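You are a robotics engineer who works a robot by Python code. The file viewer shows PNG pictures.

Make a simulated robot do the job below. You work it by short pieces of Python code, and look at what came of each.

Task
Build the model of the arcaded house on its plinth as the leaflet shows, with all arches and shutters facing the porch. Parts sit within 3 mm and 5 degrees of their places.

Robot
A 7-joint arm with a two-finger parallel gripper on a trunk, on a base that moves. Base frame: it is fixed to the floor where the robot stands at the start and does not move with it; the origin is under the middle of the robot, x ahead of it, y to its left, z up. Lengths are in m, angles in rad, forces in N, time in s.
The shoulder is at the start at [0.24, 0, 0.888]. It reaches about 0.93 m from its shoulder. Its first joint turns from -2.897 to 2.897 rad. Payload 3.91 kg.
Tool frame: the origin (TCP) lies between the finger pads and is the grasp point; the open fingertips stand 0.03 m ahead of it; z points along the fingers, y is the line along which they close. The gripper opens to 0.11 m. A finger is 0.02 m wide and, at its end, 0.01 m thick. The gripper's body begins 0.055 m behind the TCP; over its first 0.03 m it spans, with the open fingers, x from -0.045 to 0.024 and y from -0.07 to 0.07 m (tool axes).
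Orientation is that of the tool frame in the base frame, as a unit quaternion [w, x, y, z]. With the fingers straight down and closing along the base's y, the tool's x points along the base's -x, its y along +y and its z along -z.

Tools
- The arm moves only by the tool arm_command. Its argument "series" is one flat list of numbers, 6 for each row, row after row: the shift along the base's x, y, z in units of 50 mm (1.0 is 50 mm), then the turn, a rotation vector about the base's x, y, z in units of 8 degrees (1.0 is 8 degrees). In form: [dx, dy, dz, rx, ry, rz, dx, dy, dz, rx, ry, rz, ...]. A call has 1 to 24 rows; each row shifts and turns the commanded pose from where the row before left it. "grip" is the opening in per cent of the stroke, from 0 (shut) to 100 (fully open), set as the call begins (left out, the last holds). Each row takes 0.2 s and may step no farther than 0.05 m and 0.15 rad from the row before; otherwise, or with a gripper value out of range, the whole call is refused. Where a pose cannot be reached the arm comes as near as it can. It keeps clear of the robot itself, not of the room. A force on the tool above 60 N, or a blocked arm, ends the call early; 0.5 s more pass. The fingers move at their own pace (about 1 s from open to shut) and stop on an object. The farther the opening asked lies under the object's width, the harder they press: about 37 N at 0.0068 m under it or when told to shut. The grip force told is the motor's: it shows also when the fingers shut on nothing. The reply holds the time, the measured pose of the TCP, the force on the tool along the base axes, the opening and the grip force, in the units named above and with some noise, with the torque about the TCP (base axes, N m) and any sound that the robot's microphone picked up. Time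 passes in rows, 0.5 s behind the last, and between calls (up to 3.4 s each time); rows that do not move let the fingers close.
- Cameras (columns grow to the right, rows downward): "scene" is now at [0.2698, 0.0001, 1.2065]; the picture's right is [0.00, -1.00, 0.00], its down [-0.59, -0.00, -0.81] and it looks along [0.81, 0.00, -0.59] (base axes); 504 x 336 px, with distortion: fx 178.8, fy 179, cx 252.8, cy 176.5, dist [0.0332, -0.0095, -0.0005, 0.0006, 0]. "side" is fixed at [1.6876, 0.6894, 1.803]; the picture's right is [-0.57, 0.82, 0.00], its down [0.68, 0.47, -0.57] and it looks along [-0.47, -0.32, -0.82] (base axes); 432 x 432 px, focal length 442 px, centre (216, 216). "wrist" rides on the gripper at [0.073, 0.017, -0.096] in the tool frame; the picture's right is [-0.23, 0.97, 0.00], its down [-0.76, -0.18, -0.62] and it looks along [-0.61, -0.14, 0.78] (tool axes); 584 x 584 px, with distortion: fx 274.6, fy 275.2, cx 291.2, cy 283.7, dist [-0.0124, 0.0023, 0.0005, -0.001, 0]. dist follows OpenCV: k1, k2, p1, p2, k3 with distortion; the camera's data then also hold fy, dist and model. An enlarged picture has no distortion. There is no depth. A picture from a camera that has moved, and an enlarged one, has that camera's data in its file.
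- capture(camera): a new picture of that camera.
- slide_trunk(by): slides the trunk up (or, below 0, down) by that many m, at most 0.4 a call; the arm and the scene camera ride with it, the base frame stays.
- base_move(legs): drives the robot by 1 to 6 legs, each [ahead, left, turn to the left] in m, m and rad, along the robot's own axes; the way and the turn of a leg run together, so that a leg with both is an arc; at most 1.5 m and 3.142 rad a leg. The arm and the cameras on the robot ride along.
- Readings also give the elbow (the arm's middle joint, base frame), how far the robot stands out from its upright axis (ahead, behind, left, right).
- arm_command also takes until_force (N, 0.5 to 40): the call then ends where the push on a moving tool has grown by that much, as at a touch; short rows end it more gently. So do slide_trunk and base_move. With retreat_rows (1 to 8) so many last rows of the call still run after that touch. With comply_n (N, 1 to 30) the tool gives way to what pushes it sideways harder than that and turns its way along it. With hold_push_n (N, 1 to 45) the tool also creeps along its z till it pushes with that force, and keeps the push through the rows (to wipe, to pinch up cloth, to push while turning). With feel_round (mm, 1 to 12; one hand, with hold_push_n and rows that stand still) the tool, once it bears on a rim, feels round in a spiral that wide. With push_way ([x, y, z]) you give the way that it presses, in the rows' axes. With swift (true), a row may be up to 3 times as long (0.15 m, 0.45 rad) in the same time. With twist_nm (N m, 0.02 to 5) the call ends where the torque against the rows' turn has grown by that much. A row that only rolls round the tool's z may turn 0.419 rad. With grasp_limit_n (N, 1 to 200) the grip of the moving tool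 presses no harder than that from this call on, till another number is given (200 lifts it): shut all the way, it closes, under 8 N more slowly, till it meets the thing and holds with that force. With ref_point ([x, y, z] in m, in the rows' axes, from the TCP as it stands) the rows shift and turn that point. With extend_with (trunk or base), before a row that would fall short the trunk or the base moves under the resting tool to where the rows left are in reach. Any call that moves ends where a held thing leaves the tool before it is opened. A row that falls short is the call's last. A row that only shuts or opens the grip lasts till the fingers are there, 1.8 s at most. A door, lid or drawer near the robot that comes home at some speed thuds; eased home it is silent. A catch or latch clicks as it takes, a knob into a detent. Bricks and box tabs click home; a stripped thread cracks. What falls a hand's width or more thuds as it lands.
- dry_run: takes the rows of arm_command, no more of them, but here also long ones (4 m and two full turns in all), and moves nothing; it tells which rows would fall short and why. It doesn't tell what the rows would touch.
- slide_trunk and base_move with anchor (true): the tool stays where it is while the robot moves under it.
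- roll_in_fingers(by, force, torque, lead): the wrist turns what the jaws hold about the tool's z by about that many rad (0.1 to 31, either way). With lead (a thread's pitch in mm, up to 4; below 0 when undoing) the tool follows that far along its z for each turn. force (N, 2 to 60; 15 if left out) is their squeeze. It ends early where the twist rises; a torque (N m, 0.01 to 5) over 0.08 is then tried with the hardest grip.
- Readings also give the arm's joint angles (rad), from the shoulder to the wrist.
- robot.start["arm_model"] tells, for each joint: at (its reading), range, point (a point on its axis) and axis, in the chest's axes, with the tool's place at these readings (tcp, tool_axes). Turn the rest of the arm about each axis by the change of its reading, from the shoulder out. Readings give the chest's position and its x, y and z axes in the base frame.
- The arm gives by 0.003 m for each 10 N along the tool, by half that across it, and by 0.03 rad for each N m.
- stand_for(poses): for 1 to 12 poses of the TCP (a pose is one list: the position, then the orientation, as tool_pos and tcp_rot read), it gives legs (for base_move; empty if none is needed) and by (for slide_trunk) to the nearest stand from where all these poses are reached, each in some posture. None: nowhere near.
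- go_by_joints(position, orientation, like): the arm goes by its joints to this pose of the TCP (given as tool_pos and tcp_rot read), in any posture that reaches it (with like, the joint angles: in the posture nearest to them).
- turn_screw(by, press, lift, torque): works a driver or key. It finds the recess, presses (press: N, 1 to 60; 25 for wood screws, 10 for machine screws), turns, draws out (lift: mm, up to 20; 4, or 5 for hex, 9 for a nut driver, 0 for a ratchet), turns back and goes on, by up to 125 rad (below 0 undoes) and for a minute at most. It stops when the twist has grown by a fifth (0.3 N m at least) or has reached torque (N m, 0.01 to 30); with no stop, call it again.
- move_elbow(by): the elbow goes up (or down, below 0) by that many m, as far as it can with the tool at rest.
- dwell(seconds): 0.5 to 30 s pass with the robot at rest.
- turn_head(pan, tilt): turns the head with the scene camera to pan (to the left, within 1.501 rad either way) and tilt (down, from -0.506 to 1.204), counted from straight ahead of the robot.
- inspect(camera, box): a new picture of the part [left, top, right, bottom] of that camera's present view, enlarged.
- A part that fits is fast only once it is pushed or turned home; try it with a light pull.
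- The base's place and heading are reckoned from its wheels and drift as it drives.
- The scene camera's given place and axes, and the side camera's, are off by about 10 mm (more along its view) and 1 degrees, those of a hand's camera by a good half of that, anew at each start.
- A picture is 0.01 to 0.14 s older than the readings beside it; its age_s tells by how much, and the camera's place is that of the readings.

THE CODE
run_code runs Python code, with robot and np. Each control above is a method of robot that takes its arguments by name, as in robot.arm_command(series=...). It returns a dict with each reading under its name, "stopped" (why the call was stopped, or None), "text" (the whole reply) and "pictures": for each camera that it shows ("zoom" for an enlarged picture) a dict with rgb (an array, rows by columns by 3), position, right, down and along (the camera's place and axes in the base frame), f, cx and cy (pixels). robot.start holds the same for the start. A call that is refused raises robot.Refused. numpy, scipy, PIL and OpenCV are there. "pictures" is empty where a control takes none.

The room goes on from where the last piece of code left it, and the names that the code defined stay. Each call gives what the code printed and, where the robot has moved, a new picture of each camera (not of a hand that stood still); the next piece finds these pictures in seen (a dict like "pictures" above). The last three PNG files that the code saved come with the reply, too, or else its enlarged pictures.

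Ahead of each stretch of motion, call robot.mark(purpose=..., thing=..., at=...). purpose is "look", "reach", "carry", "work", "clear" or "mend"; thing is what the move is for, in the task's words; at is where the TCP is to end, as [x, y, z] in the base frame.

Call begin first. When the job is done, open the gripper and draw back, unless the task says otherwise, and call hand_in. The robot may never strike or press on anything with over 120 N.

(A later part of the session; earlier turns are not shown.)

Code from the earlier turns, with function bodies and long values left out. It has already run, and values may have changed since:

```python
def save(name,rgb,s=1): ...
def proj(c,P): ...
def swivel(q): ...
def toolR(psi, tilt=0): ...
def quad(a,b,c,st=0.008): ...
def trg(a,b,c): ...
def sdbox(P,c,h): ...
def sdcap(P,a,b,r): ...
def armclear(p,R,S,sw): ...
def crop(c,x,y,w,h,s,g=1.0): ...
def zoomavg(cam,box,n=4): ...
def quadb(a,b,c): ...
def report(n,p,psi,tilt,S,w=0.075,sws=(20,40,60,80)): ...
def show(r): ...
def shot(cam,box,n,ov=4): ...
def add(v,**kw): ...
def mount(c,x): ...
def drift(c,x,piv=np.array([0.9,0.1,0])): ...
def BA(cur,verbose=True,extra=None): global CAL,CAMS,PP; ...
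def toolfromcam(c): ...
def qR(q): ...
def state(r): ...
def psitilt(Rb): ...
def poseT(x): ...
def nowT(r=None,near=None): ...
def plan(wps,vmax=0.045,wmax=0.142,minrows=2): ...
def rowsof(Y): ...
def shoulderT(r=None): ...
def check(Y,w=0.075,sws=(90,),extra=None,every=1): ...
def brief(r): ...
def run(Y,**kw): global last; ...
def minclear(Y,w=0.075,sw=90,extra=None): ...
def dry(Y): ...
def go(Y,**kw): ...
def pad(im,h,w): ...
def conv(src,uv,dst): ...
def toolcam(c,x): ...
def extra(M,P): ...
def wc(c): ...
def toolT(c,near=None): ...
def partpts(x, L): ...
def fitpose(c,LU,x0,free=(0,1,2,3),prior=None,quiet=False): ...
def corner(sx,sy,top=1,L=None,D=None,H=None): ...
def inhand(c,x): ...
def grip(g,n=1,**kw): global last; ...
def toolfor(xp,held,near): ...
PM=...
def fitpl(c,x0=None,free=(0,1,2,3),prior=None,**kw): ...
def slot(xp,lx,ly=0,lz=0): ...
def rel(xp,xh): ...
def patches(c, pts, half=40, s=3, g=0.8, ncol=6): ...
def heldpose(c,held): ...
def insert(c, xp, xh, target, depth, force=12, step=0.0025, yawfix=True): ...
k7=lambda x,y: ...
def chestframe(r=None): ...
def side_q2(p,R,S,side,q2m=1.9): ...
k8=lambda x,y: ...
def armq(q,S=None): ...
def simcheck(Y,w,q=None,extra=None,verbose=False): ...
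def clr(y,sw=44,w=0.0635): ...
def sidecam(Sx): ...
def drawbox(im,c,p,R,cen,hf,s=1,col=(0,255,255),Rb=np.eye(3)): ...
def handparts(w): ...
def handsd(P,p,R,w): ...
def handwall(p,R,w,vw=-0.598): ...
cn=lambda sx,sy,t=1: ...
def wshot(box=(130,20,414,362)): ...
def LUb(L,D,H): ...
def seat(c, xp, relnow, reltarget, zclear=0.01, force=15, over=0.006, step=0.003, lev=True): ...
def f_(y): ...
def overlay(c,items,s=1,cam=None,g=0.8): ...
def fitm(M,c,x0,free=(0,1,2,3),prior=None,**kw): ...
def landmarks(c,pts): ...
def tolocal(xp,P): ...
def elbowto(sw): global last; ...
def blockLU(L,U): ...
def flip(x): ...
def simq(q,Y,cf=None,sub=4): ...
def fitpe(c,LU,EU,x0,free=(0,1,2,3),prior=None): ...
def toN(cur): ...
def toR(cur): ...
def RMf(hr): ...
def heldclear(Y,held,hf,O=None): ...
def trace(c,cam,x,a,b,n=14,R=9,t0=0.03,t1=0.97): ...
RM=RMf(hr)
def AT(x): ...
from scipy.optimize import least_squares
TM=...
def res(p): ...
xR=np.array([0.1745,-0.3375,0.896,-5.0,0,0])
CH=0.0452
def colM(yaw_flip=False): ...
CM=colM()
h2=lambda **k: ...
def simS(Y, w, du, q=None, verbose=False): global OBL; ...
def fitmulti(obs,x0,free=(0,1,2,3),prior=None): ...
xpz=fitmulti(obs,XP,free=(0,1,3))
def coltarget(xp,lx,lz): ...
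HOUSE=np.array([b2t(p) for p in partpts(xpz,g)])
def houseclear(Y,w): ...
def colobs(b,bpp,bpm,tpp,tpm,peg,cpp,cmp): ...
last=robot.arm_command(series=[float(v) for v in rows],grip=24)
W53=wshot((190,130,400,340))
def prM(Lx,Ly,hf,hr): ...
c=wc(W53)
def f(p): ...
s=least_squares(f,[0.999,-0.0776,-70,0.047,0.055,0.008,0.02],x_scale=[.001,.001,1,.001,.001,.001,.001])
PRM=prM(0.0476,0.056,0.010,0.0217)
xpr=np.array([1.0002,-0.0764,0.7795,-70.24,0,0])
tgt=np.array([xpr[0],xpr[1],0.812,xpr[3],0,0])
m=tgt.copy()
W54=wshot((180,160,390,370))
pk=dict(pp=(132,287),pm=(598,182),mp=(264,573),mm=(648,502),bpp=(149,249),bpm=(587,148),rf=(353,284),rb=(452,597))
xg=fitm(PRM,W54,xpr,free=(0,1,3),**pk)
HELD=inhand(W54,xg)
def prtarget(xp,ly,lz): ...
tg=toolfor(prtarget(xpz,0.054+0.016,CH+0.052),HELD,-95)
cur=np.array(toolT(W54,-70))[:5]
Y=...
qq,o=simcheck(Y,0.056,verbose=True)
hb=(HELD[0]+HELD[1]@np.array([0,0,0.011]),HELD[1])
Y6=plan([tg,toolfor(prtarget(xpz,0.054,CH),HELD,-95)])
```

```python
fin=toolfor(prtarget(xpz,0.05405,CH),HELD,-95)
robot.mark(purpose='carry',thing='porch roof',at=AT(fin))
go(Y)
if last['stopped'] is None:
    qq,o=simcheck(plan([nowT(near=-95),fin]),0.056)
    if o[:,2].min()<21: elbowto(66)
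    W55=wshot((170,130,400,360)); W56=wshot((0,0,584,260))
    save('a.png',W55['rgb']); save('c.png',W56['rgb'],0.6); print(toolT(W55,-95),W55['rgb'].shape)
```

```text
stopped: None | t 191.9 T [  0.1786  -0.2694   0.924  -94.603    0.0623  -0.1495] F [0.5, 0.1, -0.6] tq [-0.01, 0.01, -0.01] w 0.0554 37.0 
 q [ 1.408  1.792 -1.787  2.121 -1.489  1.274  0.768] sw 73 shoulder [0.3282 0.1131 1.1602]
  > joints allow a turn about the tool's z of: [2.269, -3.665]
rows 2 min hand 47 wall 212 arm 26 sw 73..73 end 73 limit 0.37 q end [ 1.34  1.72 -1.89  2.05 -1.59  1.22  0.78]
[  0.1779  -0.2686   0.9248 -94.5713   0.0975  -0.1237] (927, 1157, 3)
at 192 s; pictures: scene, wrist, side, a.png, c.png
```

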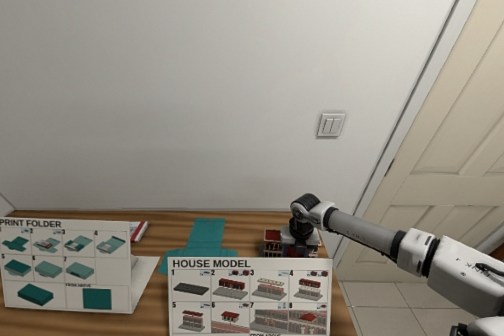

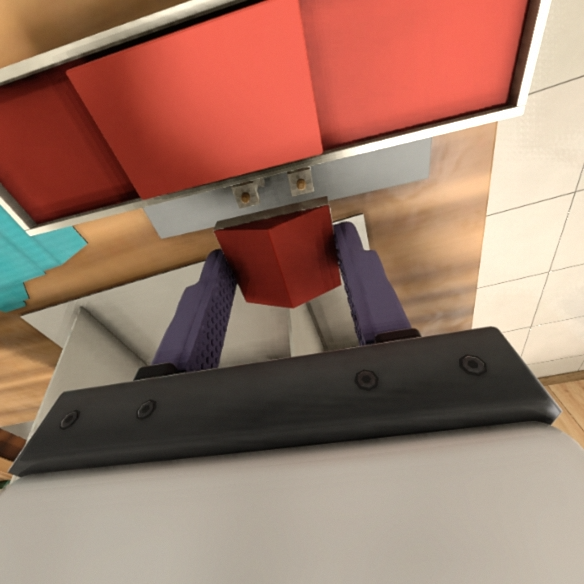

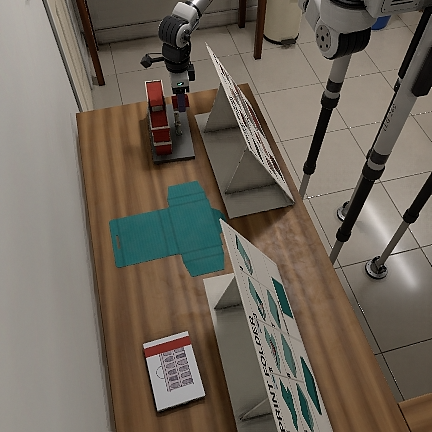

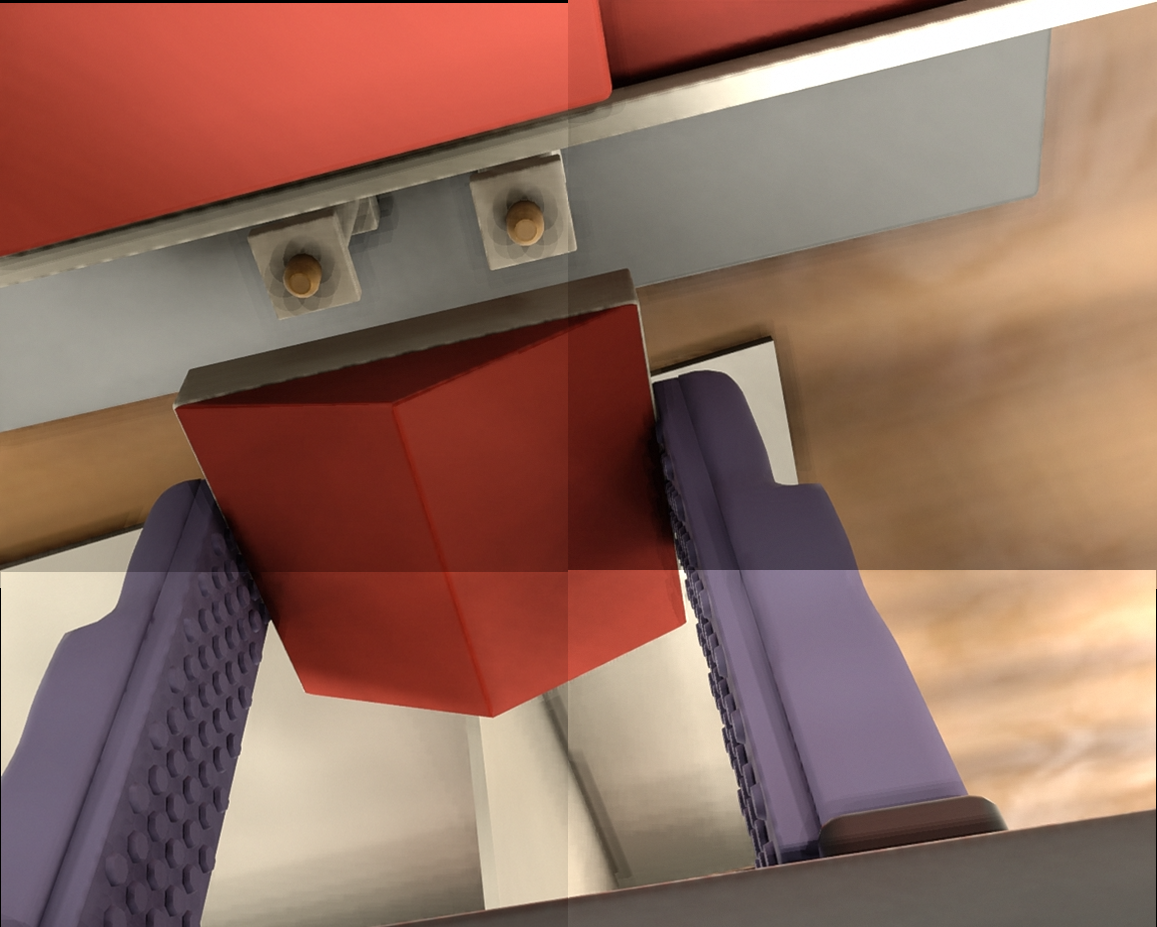

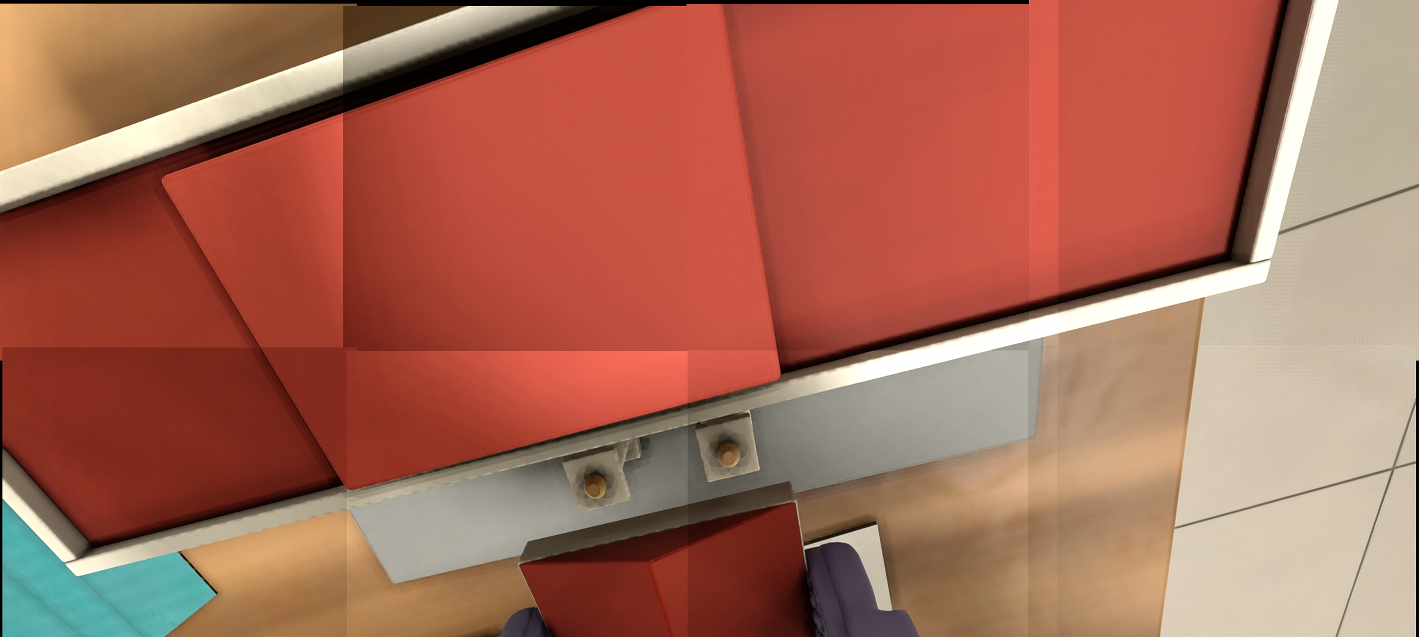

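```python
W57=wshot((225,155,325,215)); save('a.png',W57['rgb'],2)
c5,c6=wc(W55),wc(W56)
pk=dict(pp=(173,408),pm=(638,303),mp=(305,694),mm=(687,623),bpp=(189,370),bpm=(628,268),rf=(394,405),rb=(493,718))
hp=heldpose(W55,HELD); print({k:(proj(c5,partpts(hp,np.array([PRM[k]])))[0]-np.array(pk[k])).round(1) for k in PRM})
xp6=fitmulti([(c6,PM['plc3'],(394/.6,584/.6),1),(c5,PM['plc4'],(1038,195),1)],xpz); 
xr=fitmulti([(c6,RM['pp'],(78/.6,576/.6),1),(c6,RM['mp'],(1266/.6,282/.6),1)],xR)
xt=fitmulti([(c6,TM['pp'],(348/.6,491/.6),1),(c5,TM['mp'],(612,97),1),(c6,TM['pm'],(161/.6,180/.6),1)],[0.175,-0.3375,0.906,-5,0,0])
print(rel(xp6,xr),rel(xp6,xt),rel(xp6,hp))
```

```text
{'pp': array([ 1.9, -0.6]), 'pm': array([-1.4,  0.1]), 'mp': array([ 0.5, -3.1]), 'mm': array([-1. , -2.4]), 'bpp': array([2.4, 0.1]), 'bpm': array([-1.2,  1.7]), 'rf': array([0.2, 2.5]), 'rb': array([-1.4, -6.9])}
fit [ 0.1756 -0.3376  0.7973 -4.7375  0.      0.    ] res [-0. -0. -0. -0.]
fit [ 0.1754 -0.3391  0.8961 -4.7945  0.      0.    ] res [-0. -0. -0. -0.]
fit [ 0.1758 -0.3393  0.9053 -4.6409  0.      0.    ] res [-2.3 -2.4  1.7 -0.1  0.3  1.9]
[-0.0408 -1.5379 98.7844 -0.0571  0.      0.    ] [  0.4085  -1.7129 107.9941   0.0965   0.       0.    ] [ -3.2404  69.3038  94.7101 -90.0283   0.1702  -0.0338]
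at 192 s; pictures: a.png
```

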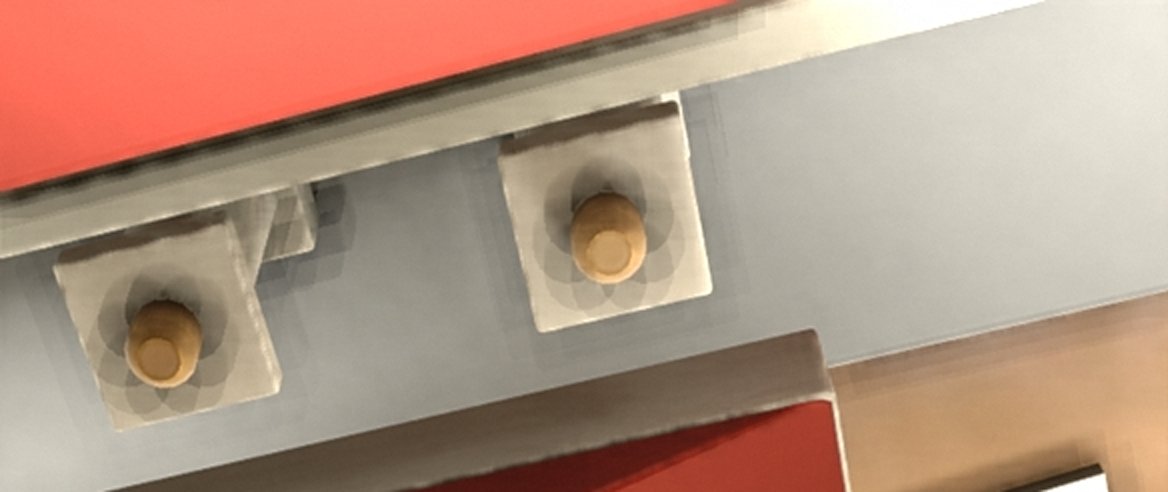

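```python
a=wc(W57)
xp7=xp6.copy(); xp7[2]=0.7964
xp7=fitmulti([(c6,PM['plc3'],(394/.6,584/.6),1),(c5,PM['plc4'],(1038,195),1)],xp7,free=(0,1,3))
def cfit(x0,**k): return fitmulti([(a,CM[n],(v[0]/2,v[1]/2),1) for n,v in k.items()],x0,free=(0,1,3))
kA=cfit(coltarget(xp7,0.019,0),cpp=(53,265),cpm=(225,222),cmp=(117,432),cmm=(281,391),peg=(158,358))
kB=cfit(coltarget(xp7,-0.019,0),cpp=(498,154),cpm=(677,108),cmp=(538,333),cmm=(712,291),peg=(608,251))
print(rel(xp7,kA),rel(xp7,kB))
# frame on the two column tops
mid=(kA[:3]+kB[:3])/2; dv=kA[:2]-kB[:2]
xk=np.array([mid[0],mid[1],mid[2]+CH,np.degrees(np.arctan2(dv[1],dv[0])),0,0]); print(xk,np.linalg.norm(dv))
# held roof by its bottom corners and top slab corners
xh=fitm(PRM,W55,hp,free=(0,1,3),**{k:pk[k] for k in ['pp','pm','mp','mm','bpp','bpm']})
xh6=fitm(PRM,W55,hp,free=(0,1,2,3,4,5),**pk)
print(rel(xk,hp),rel(xk,xh),rel(xk,xh6),sep='\n')
```

```text
fit [ 0.1755 -0.3373  0.7964 -4.7535  0.      0.    ] res [ 2.  -1.2 -1.7 -0.1]
fit [  0.1984  -0.2858   0.7964 -94.282    0.       0.    ] res [-0.9 -0.7  0.2 -1.5 -0.5  0.1  0.7  0.3  0.5  1.9]
fit [  0.1612  -0.2827   0.7964 -94.6825   0.       0.    ] res [-2.  -0.4  1.1 -0.4 -0.4 -0.3  0.7 -0.2  0.6  1.4]
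[ 18.5366  53.2529   0.     -89.5285   0.       0.    ] [-18.7835  53.2263   0.     -89.929    0.       0.    ]
[ 0.1798 -0.2842  0.8416 -4.7126  0.      0.    ] 0.03732011484835657
fit [  0.1781  -0.2682   0.892  -94.7576   0.1702  -0.0338] res [ 1.7 -0.3 -1.7  0.3  0.4 -2.9 -1.2 -2.3  2.3  0.3 -1.4  1.9]
fit [  0.1779  -0.2686   0.8932 -94.7729   0.7374   0.1452] res [-0.4 -0.4  0.3 -1.3 -0.9  1.3  1.2  0.7  0.5  0.6  0.3  0.9 -0.1  1.3 -0.9 -3. ]
[ -3.0699  15.8227  50.408  -90.0531   0.1702  -0.0338]
[ -3.0406  15.8475  50.408  -90.045    0.1702  -0.0338]
[ -3.2018  15.4093  51.598  -90.0602   0.7374   0.1452]
at 192 s; pictures: none, as the robot has not moved
```

```python
xh_=(xh+xh6)/2; xh_[2]=hp[2]+0.0003; xh_[4:]=hp[4:]
HELD=inhand(W55,xh_)
xk2=xk.copy(); xk2[2]-=0.0005; xk2[:2]=slot(xk,0,0.00015,0)[:2]
s=np.r_[slot(xk2,0,0,0.0135),0,0]; s[3]-=90
tg=toolfor(s,HELD,-95); print(tg)
cur=np.array(toolT(W55,-95))
mid=cur+(tg-cur)*np.array([0.8,0.8,0.55,0.8,0.8,0.8])
Y=plan([cur,mid,tg],vmax=0.02); qq,o=simcheck(Y,0.056); print(houseclear(Y,0.056))
if o[:,2].min()>19:
    go(Y)
    W58=wshot((0,0,584,380)); save('a.png',W58['rgb'],0.6); print(toolT(W58,-95))
    Sx=robot.inspect(camera='side',box=[140,85,212,157])['pictures']['zoom']; save('b.png',Sx['rgb'],2)
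```

```text
[  0.1797  -0.2842   0.8871 -94.5188  -0.0727  -0.0905]
rows 3 min hand 46 wall 212 arm 36 sw 73..73 end 73 limit 0.37 q end [ 1.35  1.73 -1.86  2.06 -1.56  1.24  0.78]
[28. 24. 20. 17. 17. 16.]
stopped: None | t 193.0 T [  0.182   -0.2854   0.8883 -94.6025  -0.2991  -0.1246] F [-0.1, -1.0, -0.6] tq [0.01, 0.04, -0.01] w 0.0554 37.1 
 q [ 1.347  1.738 -1.862  2.065 -1.564  1.234  0.784] sw 73 shoulder [0.3283 0.1131 1.1602]
  > joints allow a turn about the tool's z of: [2.094, -3.665]
[  0.1809  -0.2841   0.889  -94.385   -0.332    0.0325]
at 193 s; pictures: scene, wrist, side, a.png, b.png
```

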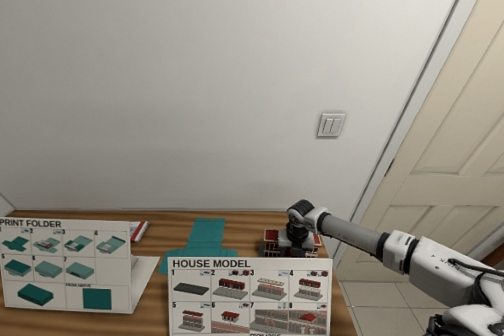

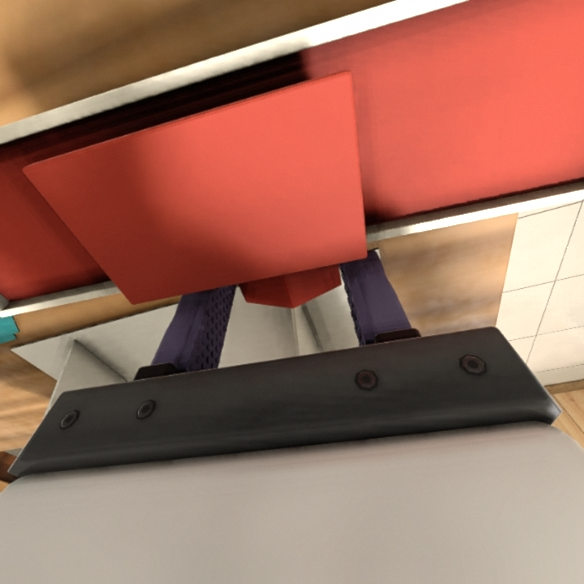

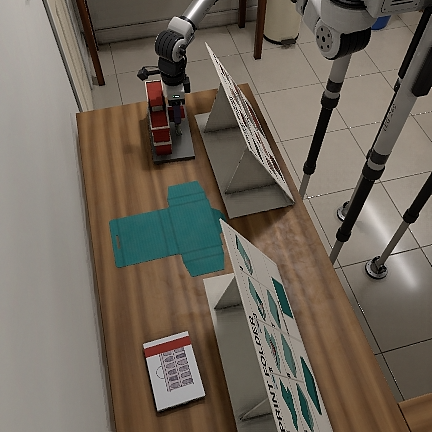

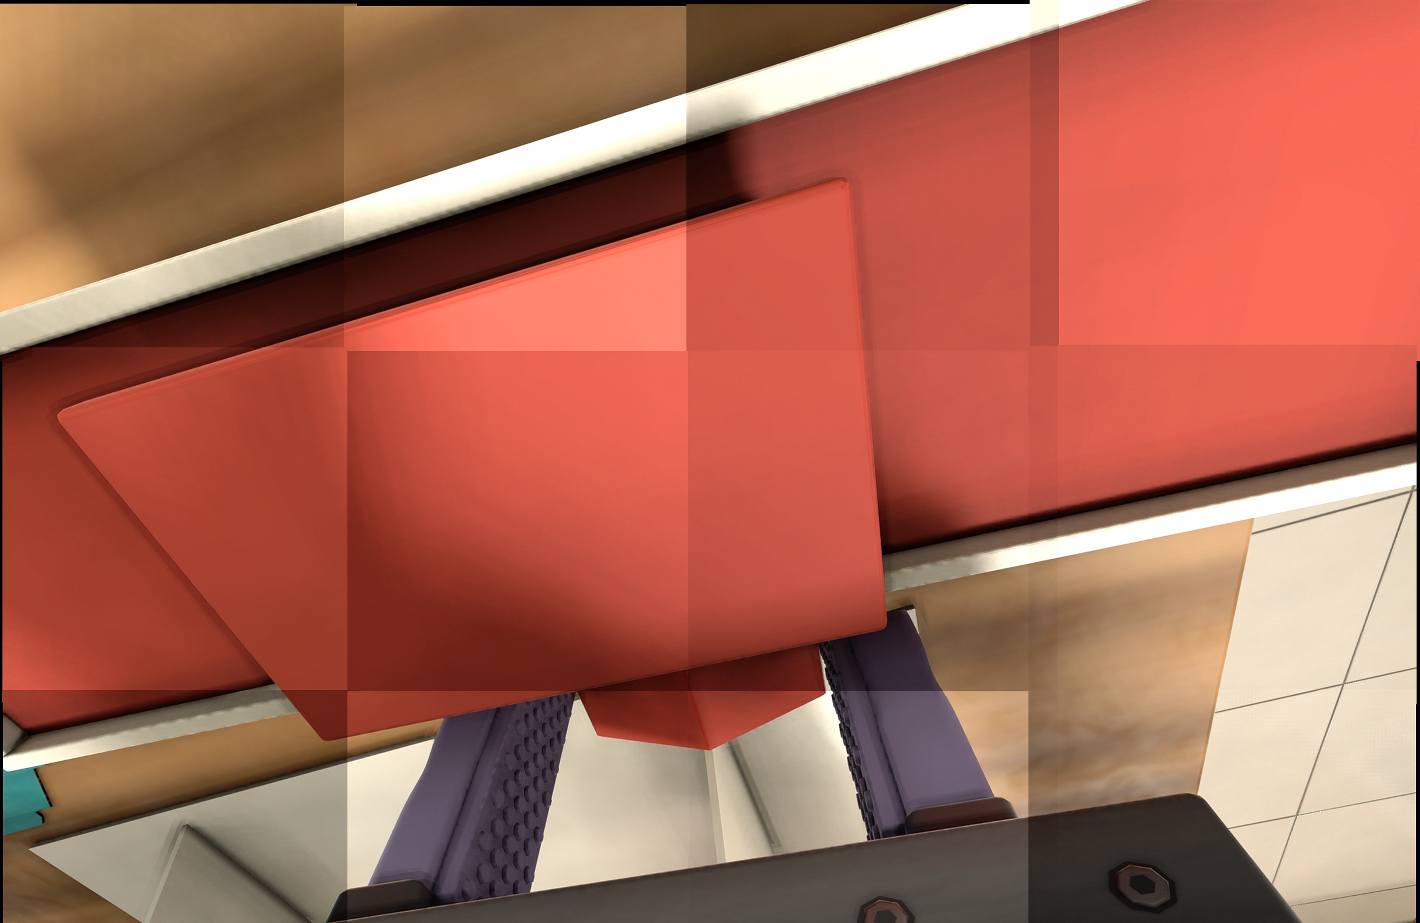

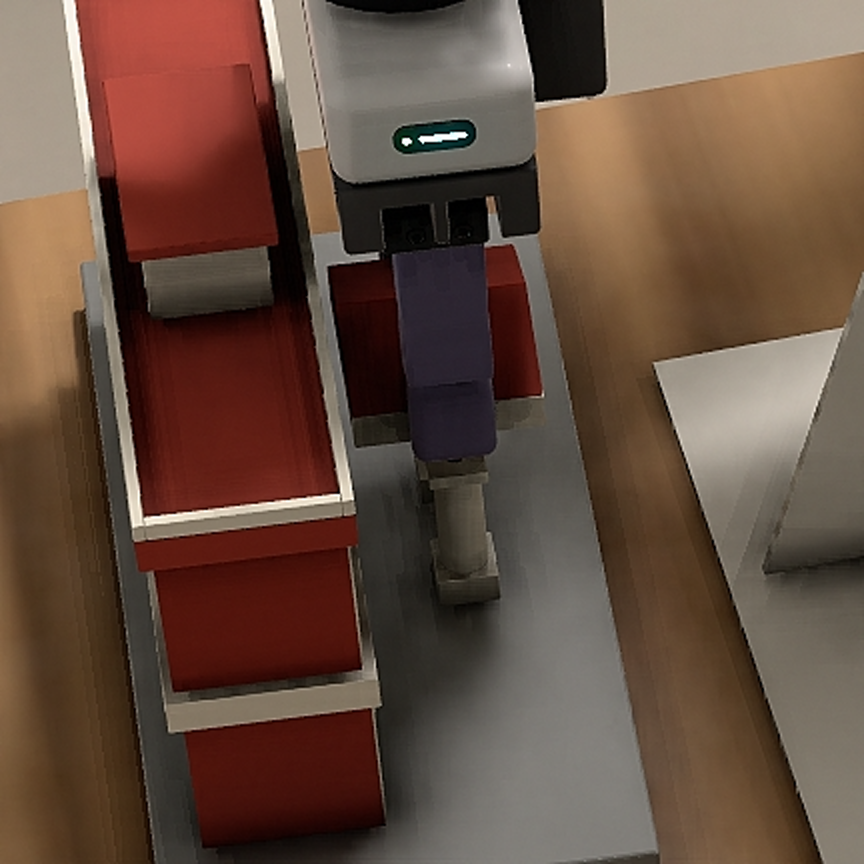

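```python
c4=wc(W58)
xt2=fitmulti([(c4,TM['pp'],(326/.6,742/.6),1),(c4,TM['mp'],(888/.6,627/.6),1),(c4,TM['pm'],(54/.6,415/.6),1),(c4,TM['mm'],(848/.6,181/.6),1)],xt)
print('turret now vs before',rel(xt,xt2))
hn=heldpose(W58,HELD)
xk3=xk2.copy(); xk3[:3]+=(xt2-xt)[:3]
print('pose only',rel(xk2,hn),'\nturret',rel(xk3,hn))
cs=sidecam(Sx)
s=np.r_[slot(xk2,0,0,0.0145),0,0]; s[3]-=90
print((2*proj(cs,partpts(s,np.array([(0.0238,0.028,0),(-0.0238,0.028,0),(0.0238,0.028,0.01),(-0.0238,0.028,0.01)])))).round(1))
kk=kA.copy(); kk[2]=xk2[2]-CH
print((2*proj(cs,partpts(kk,np.array([(0.0075,0.0075,CH),(-0.0075,0.0075,CH),(0.0075,0.0075,CH-0.0035),(-0.0075,0.0075,CH-0.0035)])))).round(1))
save('b.png',np.clip((Sx['rgb'][185:255,165:285]/255.)**0.6*255*1.2,0,255).astype(np.uint8),10)
```

```text
fit [ 0.1761 -0.3392  0.9061 -4.1574  0.      0.    ] res [-6.7 -3.7 -1.4 -1.3  2.3  5.4  3.  -1.4]
turret now vs before [0.2621 0.0723 0.8379 0.4835 0.     0.    ]
pose only [  1.2085  -0.0043  15.4088 -89.8661  -0.2588   0.1238] 
turret [  0.9466  -0.077   14.5708 -89.8661  -0.2588   0.1238]
[[359.  448.1]
 [548.3 424.8]
 [355.6 418.5]
 [546.1 395.1]]
[[427.  477.6]
 [486.  470. ]
 [428.  487.7]
 [486.9 480.1]]
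at 193 s; pictures: b.png
```

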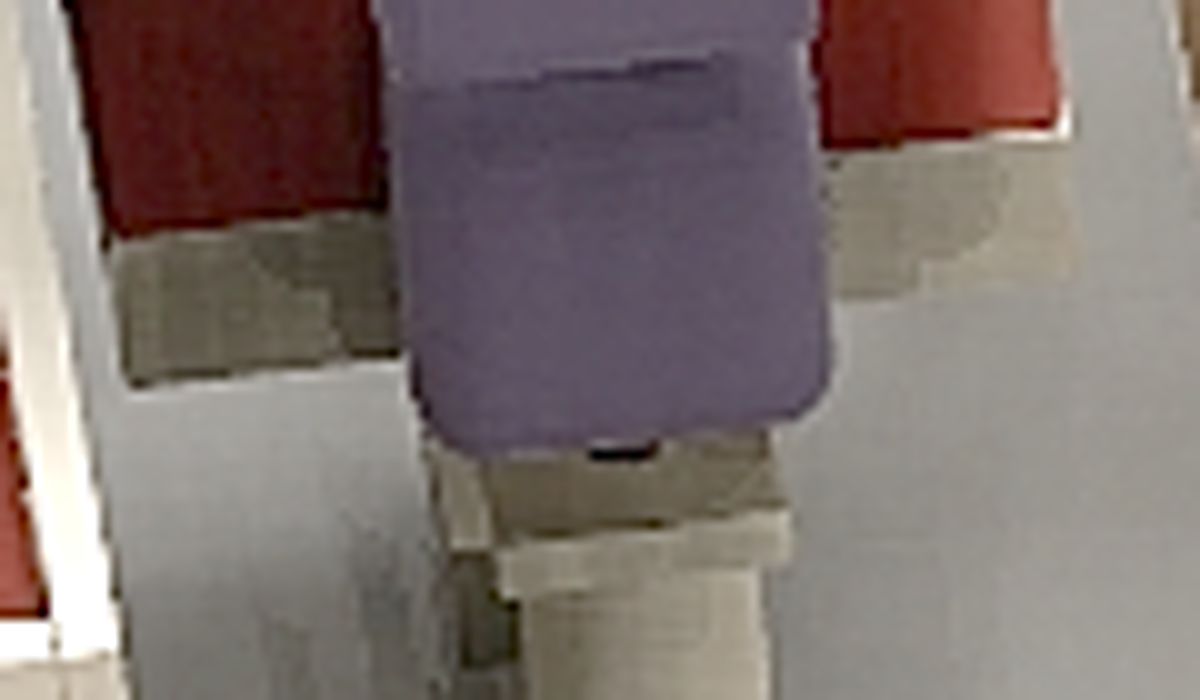

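```python
seat(W58,xk2,np.array([1.0,-0.85,14.7,-89.9,-0.26,0.12]),[0.0,0.0,0.0,-90.0],force=8,over=0.005)
W59=wshot((0,0,584,380)); print(toolT(W59,-95))
Sx=robot.inspect(camera='side',box=[140,85,212,157])['pictures']['zoom']; save('b.png',Sx['rgb'],2)
print(rel(xk2,heldpose(W59,HELD)))
```

```text
stopped: stopped in row 7: the force on the tool changed by as much as was asked; the commanded pose now lies on the row's line, as far along as the tool got | t 195.2 T [  0.1804  -0.2856   0.873  -94.6029   0.1059  -0.0436] F [0.3, 0.8, 0.4] tq [0.01, -0.02, -0.04] w 0.0554 37.5 
 q [ 1.335  1.717 -1.894  2.051 -1.587  1.22   0.785] sw 73 shoulder [0.3283 0.1131 1.1601]
  > joints allow a turn about the tool's z of: [2.269, -3.665]
  > stopped in row 7: the force on the tool changed by as much as was asked; the commanded pose now lies on the row's line, as far along as the tool got
rows 7 sank mm 15.3 expected 14.7
[  0.1804  -0.2842   0.8711 -94.5106   0.1722  -0.0475]
[  0.6872   0.1707  -2.4734 -89.9918   0.2451   0.0421]
at 195 s; pictures: scene, wrist, side, b.png
```

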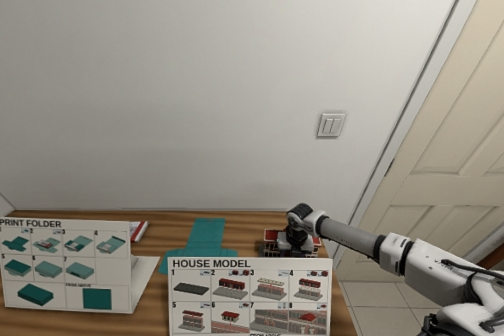

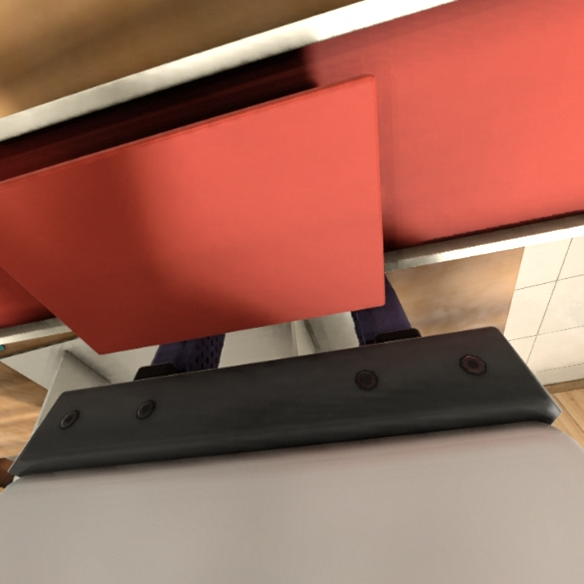

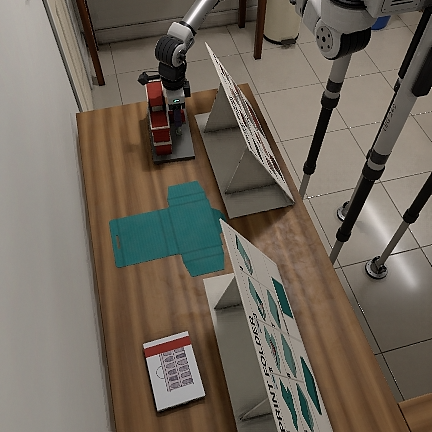

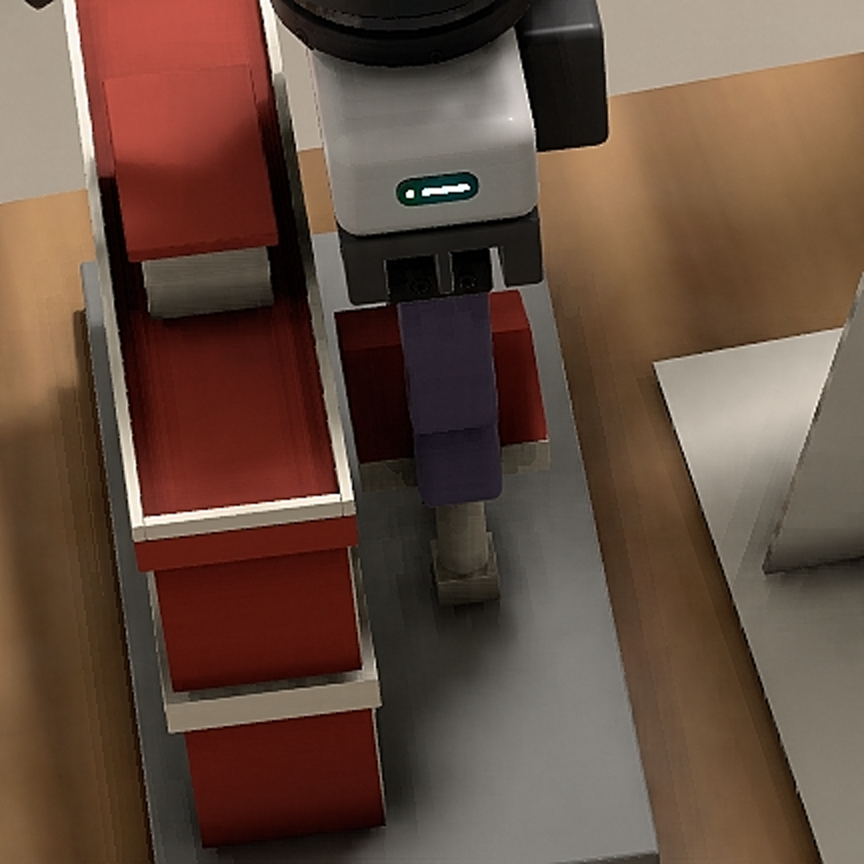

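```python
cur=(np.array(toolT(W59,-95))+np.array(nowT(near=-95)))/2; cur=cur[:5]; cur[4]=0
endp=[cur[0],cur[1]+0.008,1.06,cur[3],0]
robot.mark(purpose='clear',thing='porch roof',at=AT(endp))
grip(72)
Y=plan([cur,[cur[0],cur[1],0.93,cur[3],0],endp]); qq,o=simcheck(Y,0.08); print(houseclear(Y,0.08))
if o[:,0].min()>30 and last['gripper_width']>0.07:
    go(Y)
    W60=wshot((60,0,500,260)); save('a.png',W60['rgb'],0.8); print(toolT(W60,-95),W60['rgb'].shape)
    Sx=robot.inspect(camera='side',box=[132,76,220,164])['pictures']['zoom']; save('b.png',Sx['rgb'],2.4)
    Cz=robot.inspect(camera='scene',box=[252,213,330,265])['pictures']['zoom']; save('c.png',Cz['rgb'],2.4)
```

```text
stopped: None | t 195.9 T [  0.1808  -0.2824   0.8717 -94.6029   0.1059  -0.0436] F [-0.4, -0.3, -0.5] tq [0.02, -0.02, -0.04] w 0.0795 0.1 
 q [ 1.337  1.716 -1.895  2.053 -1.59   1.218  0.787] sw 73 shoulder [0.3283 0.1131 1.1602]
  > mean force: [-0.09, -0.04, 0.71]
  > joints allow a turn about the tool's z of: [2.269, -3.665]
rows 5 min hand 56 wall 211 arm 24 sw 73..75 end 75 limit 0.25 q end [ 1.45  1.92 -1.49  2.06 -1.23  1.48  0.7 ]
[ 15.  15.  16.  19.  30.  43.  62.  82.  93. 104.]
stopped: None | t 197.4 T [  0.1803  -0.2767   1.0599 -94.6029   0.1059  -0.0436] F [-0.5, -0.1, 0.1] tq [-0.02, -0.02, 0.02] w 0.0795 0.1 
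 q [ 1.447  1.895 -1.478  2.061 -1.241  1.501  0.71 ] sw 76 shoulder [0.327  0.1155 1.1624]
  > joints allow a turn about the tool's z of: [0.698, -3.665]
[  0.1804  -0.2762   1.0591 -94.3962   0.0774  -0.1235] (1062, 2125, 3)
at 197 s; pictures: scene, wrist, side, a.png, b.png, c.png
```

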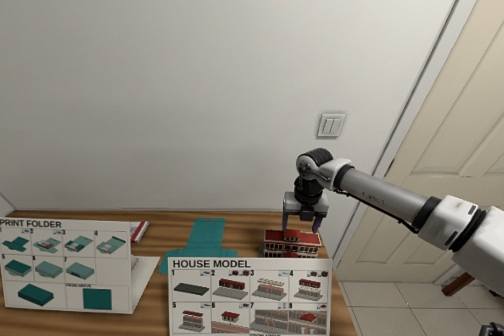

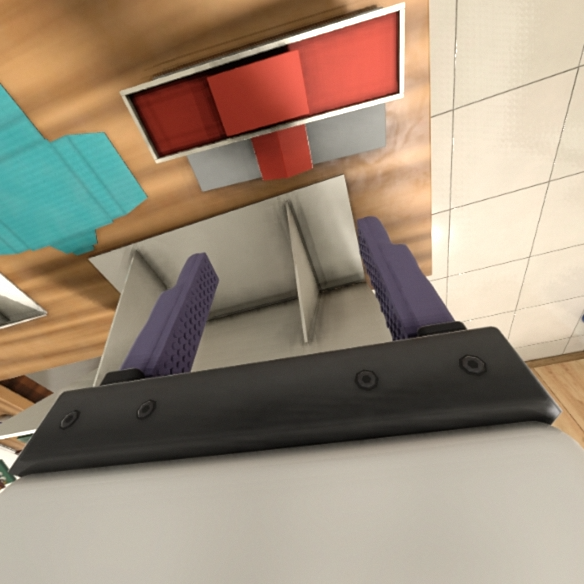

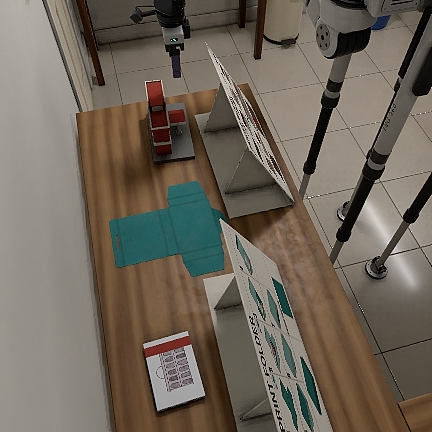

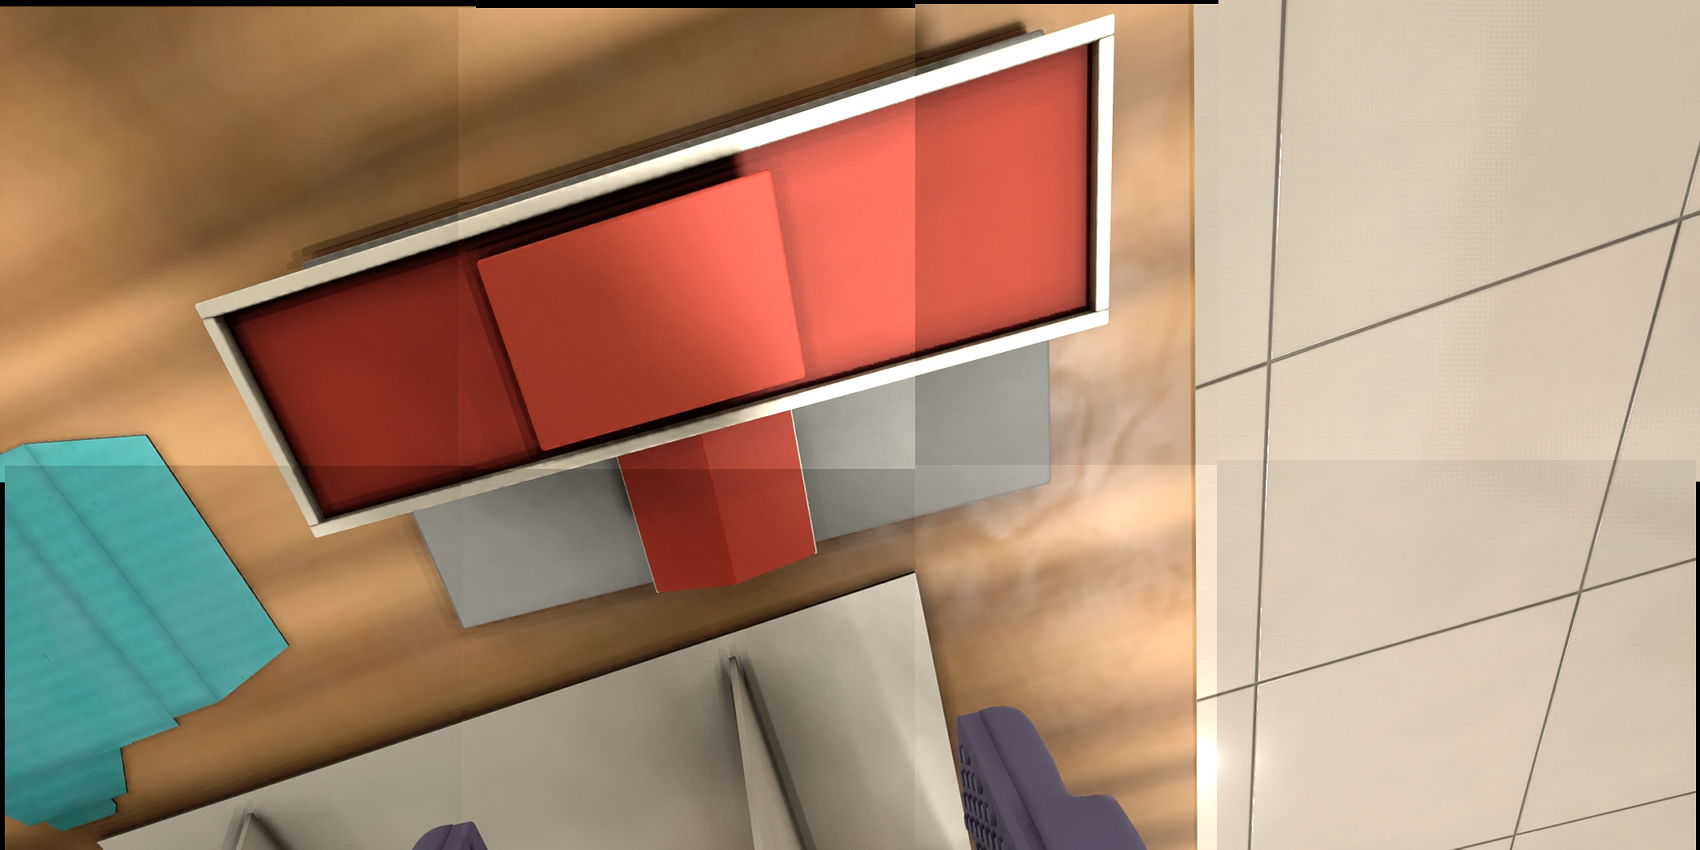

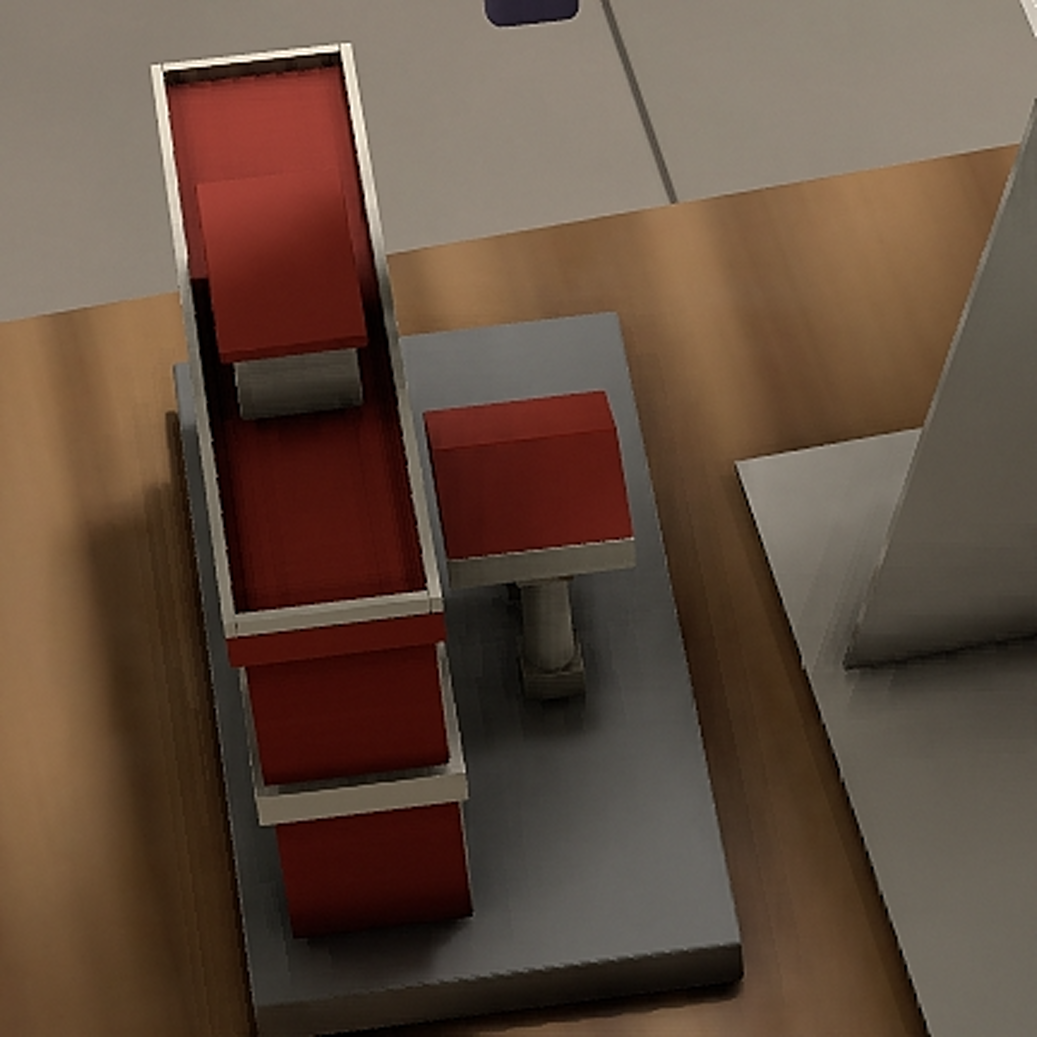

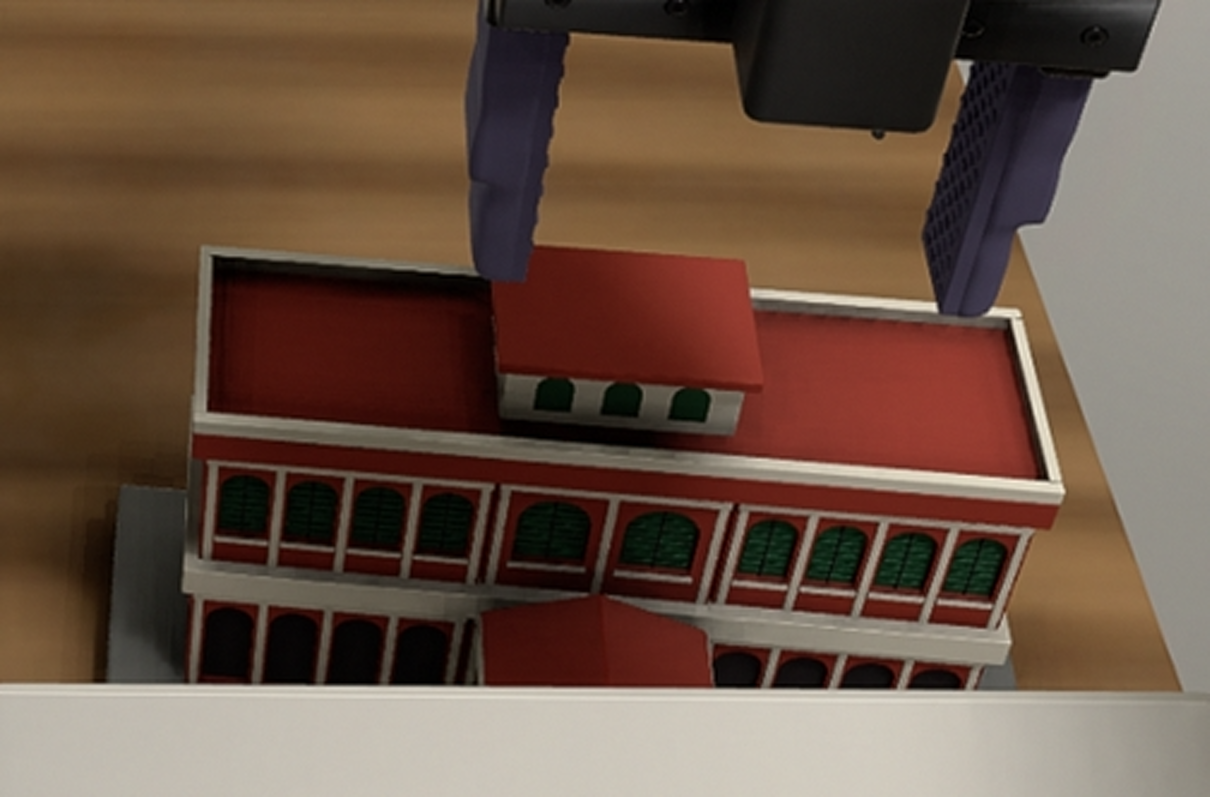

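```python
c=wc(W60); k=lambda u,v:(u/.8,v/.8)
xpf=fitmulti([(c,PM['plc3'],k(465,629),1),(c,PM['plc4'],k(1050,483),1),(c,PM['plc'],k(1043,30),1)],xpz)
xrf=fitmulti([(c,RM['pp'],k(316,537),1),(c,RM['mp'],k(1109,323),1),(c,RM['pm'],k(194,305),1),(c,RM['mm'],k(1115,14),1)],xR)
xtf=fitmulti([(c,TM['pp'],k(543,451),1),(c,TM['mp'],k(805,377),1),(c,TM['pm'],k(477,262),1),(c,TM['mm'],k(771,170),1)],[0.175,-0.3375,0.906,-5,0,0])
xqf=fitmulti([(c,PRM['mp'],k(656,593),1),(c,PRM['mm'],k(817,553),1),(c,PRM['rb'],k(736,584),1)],prtarget(xpf,0.054,CH),free=(0,1,3))
print('roof',rel(xpf,xrf),'\nturret',rel(xpf,xtf),'\nporch roof',rel(xpf,xqf))
cs=sidecam(Sx); k=lambda u,v:(u/2.4,v/2.4)
xps=fitmulti([(cs,PM['plc3'],k(739,944),1),(cs,PM['plc4'],k(617,311),1),(cs,PM['plc2'],k(256,1005),1),(cs,PM['plc'],k(173,365),1)],xpz,free=(0,1,3))
xrs=fitmulti([(cs,RM['pp'],k(442,597),1),(cs,RM['mp'],k(351,43),1),(cs,RM['pm'],k(224,626),1),(cs,RM['mm'],k(150,65),1)],xR,free=(0,1,3))
xqs=fitmulti([(cs,PRM['pp'],k(448,559),1),(cs,PRM['mp'],k(634,538),1),(cs,PRM['pm'],k(423,411),1),(cs,PRM['mm'],k(604,391),1)],prtarget(xps,0.054,CH),free=(0,1,3))
print('side: roof',rel(xps,xrs),'\nporch roof',rel(xps,xqs))
s0=robot.start['pictures']['side']['rgb']; s1=robot.capture(camera='side')['pictures']['side']['rgb']
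save('cmp.png',np.hstack([s0,s1]),1.8)
```

```text
fit [ 0.1759 -0.3377  0.7961 -4.556   0.      0.    ] res [-0.1 -0.1  0.4  0.  -0.2  0.1]
fit [ 0.1757 -0.3394  0.8955 -4.6258  0.      0.    ] res [-0.   1.2 -0.7  1.6  0.8 -1.  -0.1 -1.3]
fit [ 0.176  -0.3398  0.9056 -4.4019  0.      0.    ] res [-1.8 -1.5  1.3 -1.3 -0.3  1.6  0.6  0.9]
fit [  0.1805  -0.285    0.8413 -94.4994   0.       0.    ] res [ 0.4  0.2  0.3  0.3 -0.7 -0.5]
roof [-0.0789 -1.7393 99.4055 -0.0698  0.      0.    ] 
turret [  0.2553  -2.1199 109.5156   0.1541   0.       0.    ] 
porch roof [  0.3279  52.9197  45.2    -89.9434   0.       0.    ]
fit [ 0.1753 -0.3372  0.7956 -4.8398  0.      0.    ] res [ 0.2 -0.3 -0.2  0.3 -0.2  0.1  0.2 -0.1]
fit [ 0.1762 -0.3388  0.896  -4.7249  0.      0.    ] res [ 0.1  0.2  0.  -0.1 -0.1 -0.2 -0.   0.1]
fit [  0.1803  -0.2842   0.8408 -94.8143   0.       0.    ] res [-0.   0.5 -0.1  0.1  0.  -0.1  0.1 -0.5]
side: roof [  0.974   -1.5298 100.4      0.1148   0.       0.    ] 
porch roof [  0.4849  53.2202  45.2    -89.9745   0.       0.    ]
at 197 s; pictures: cmp.png
```

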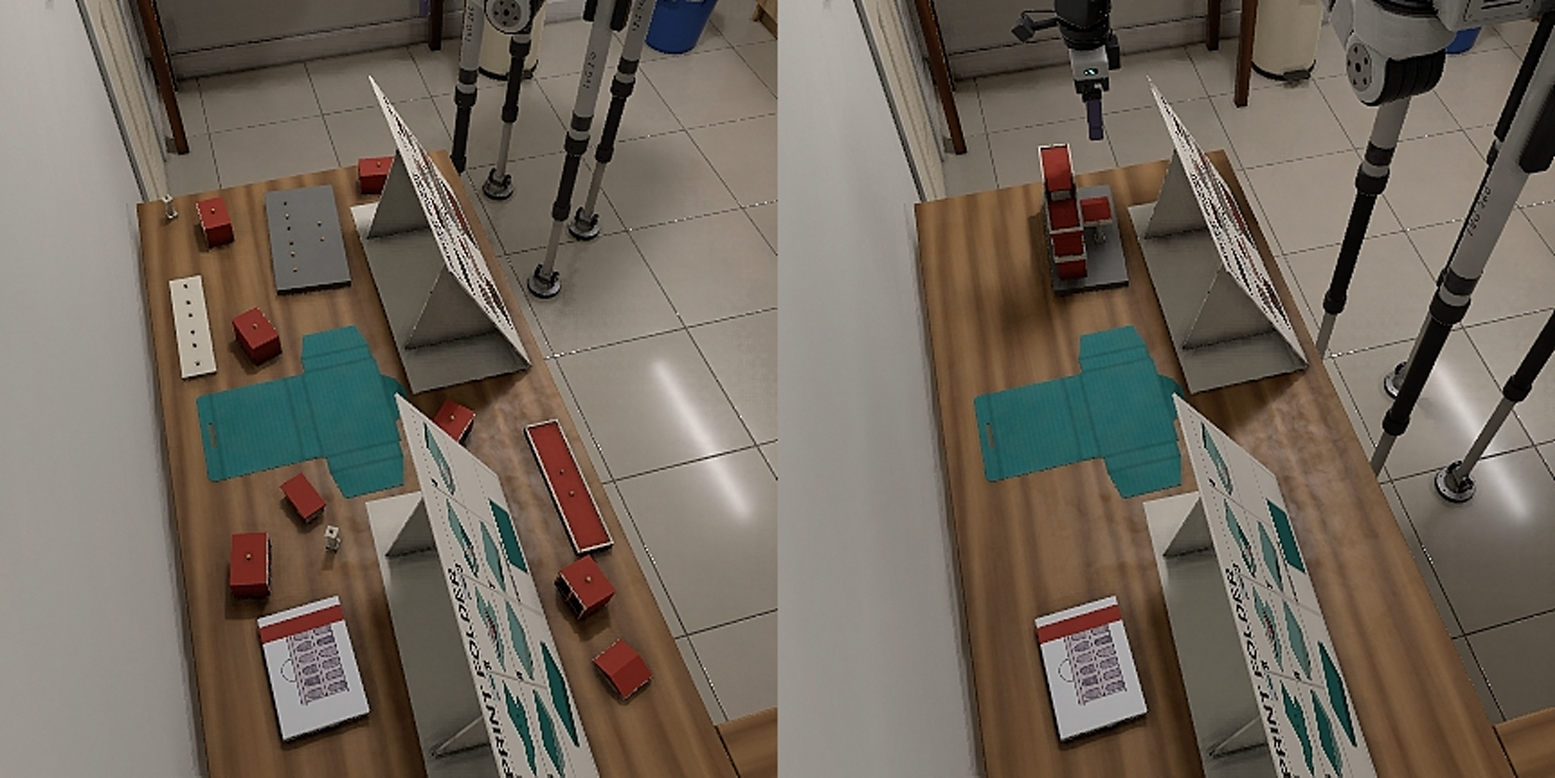

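Request:
hand_in()

```text
Handed in.
```

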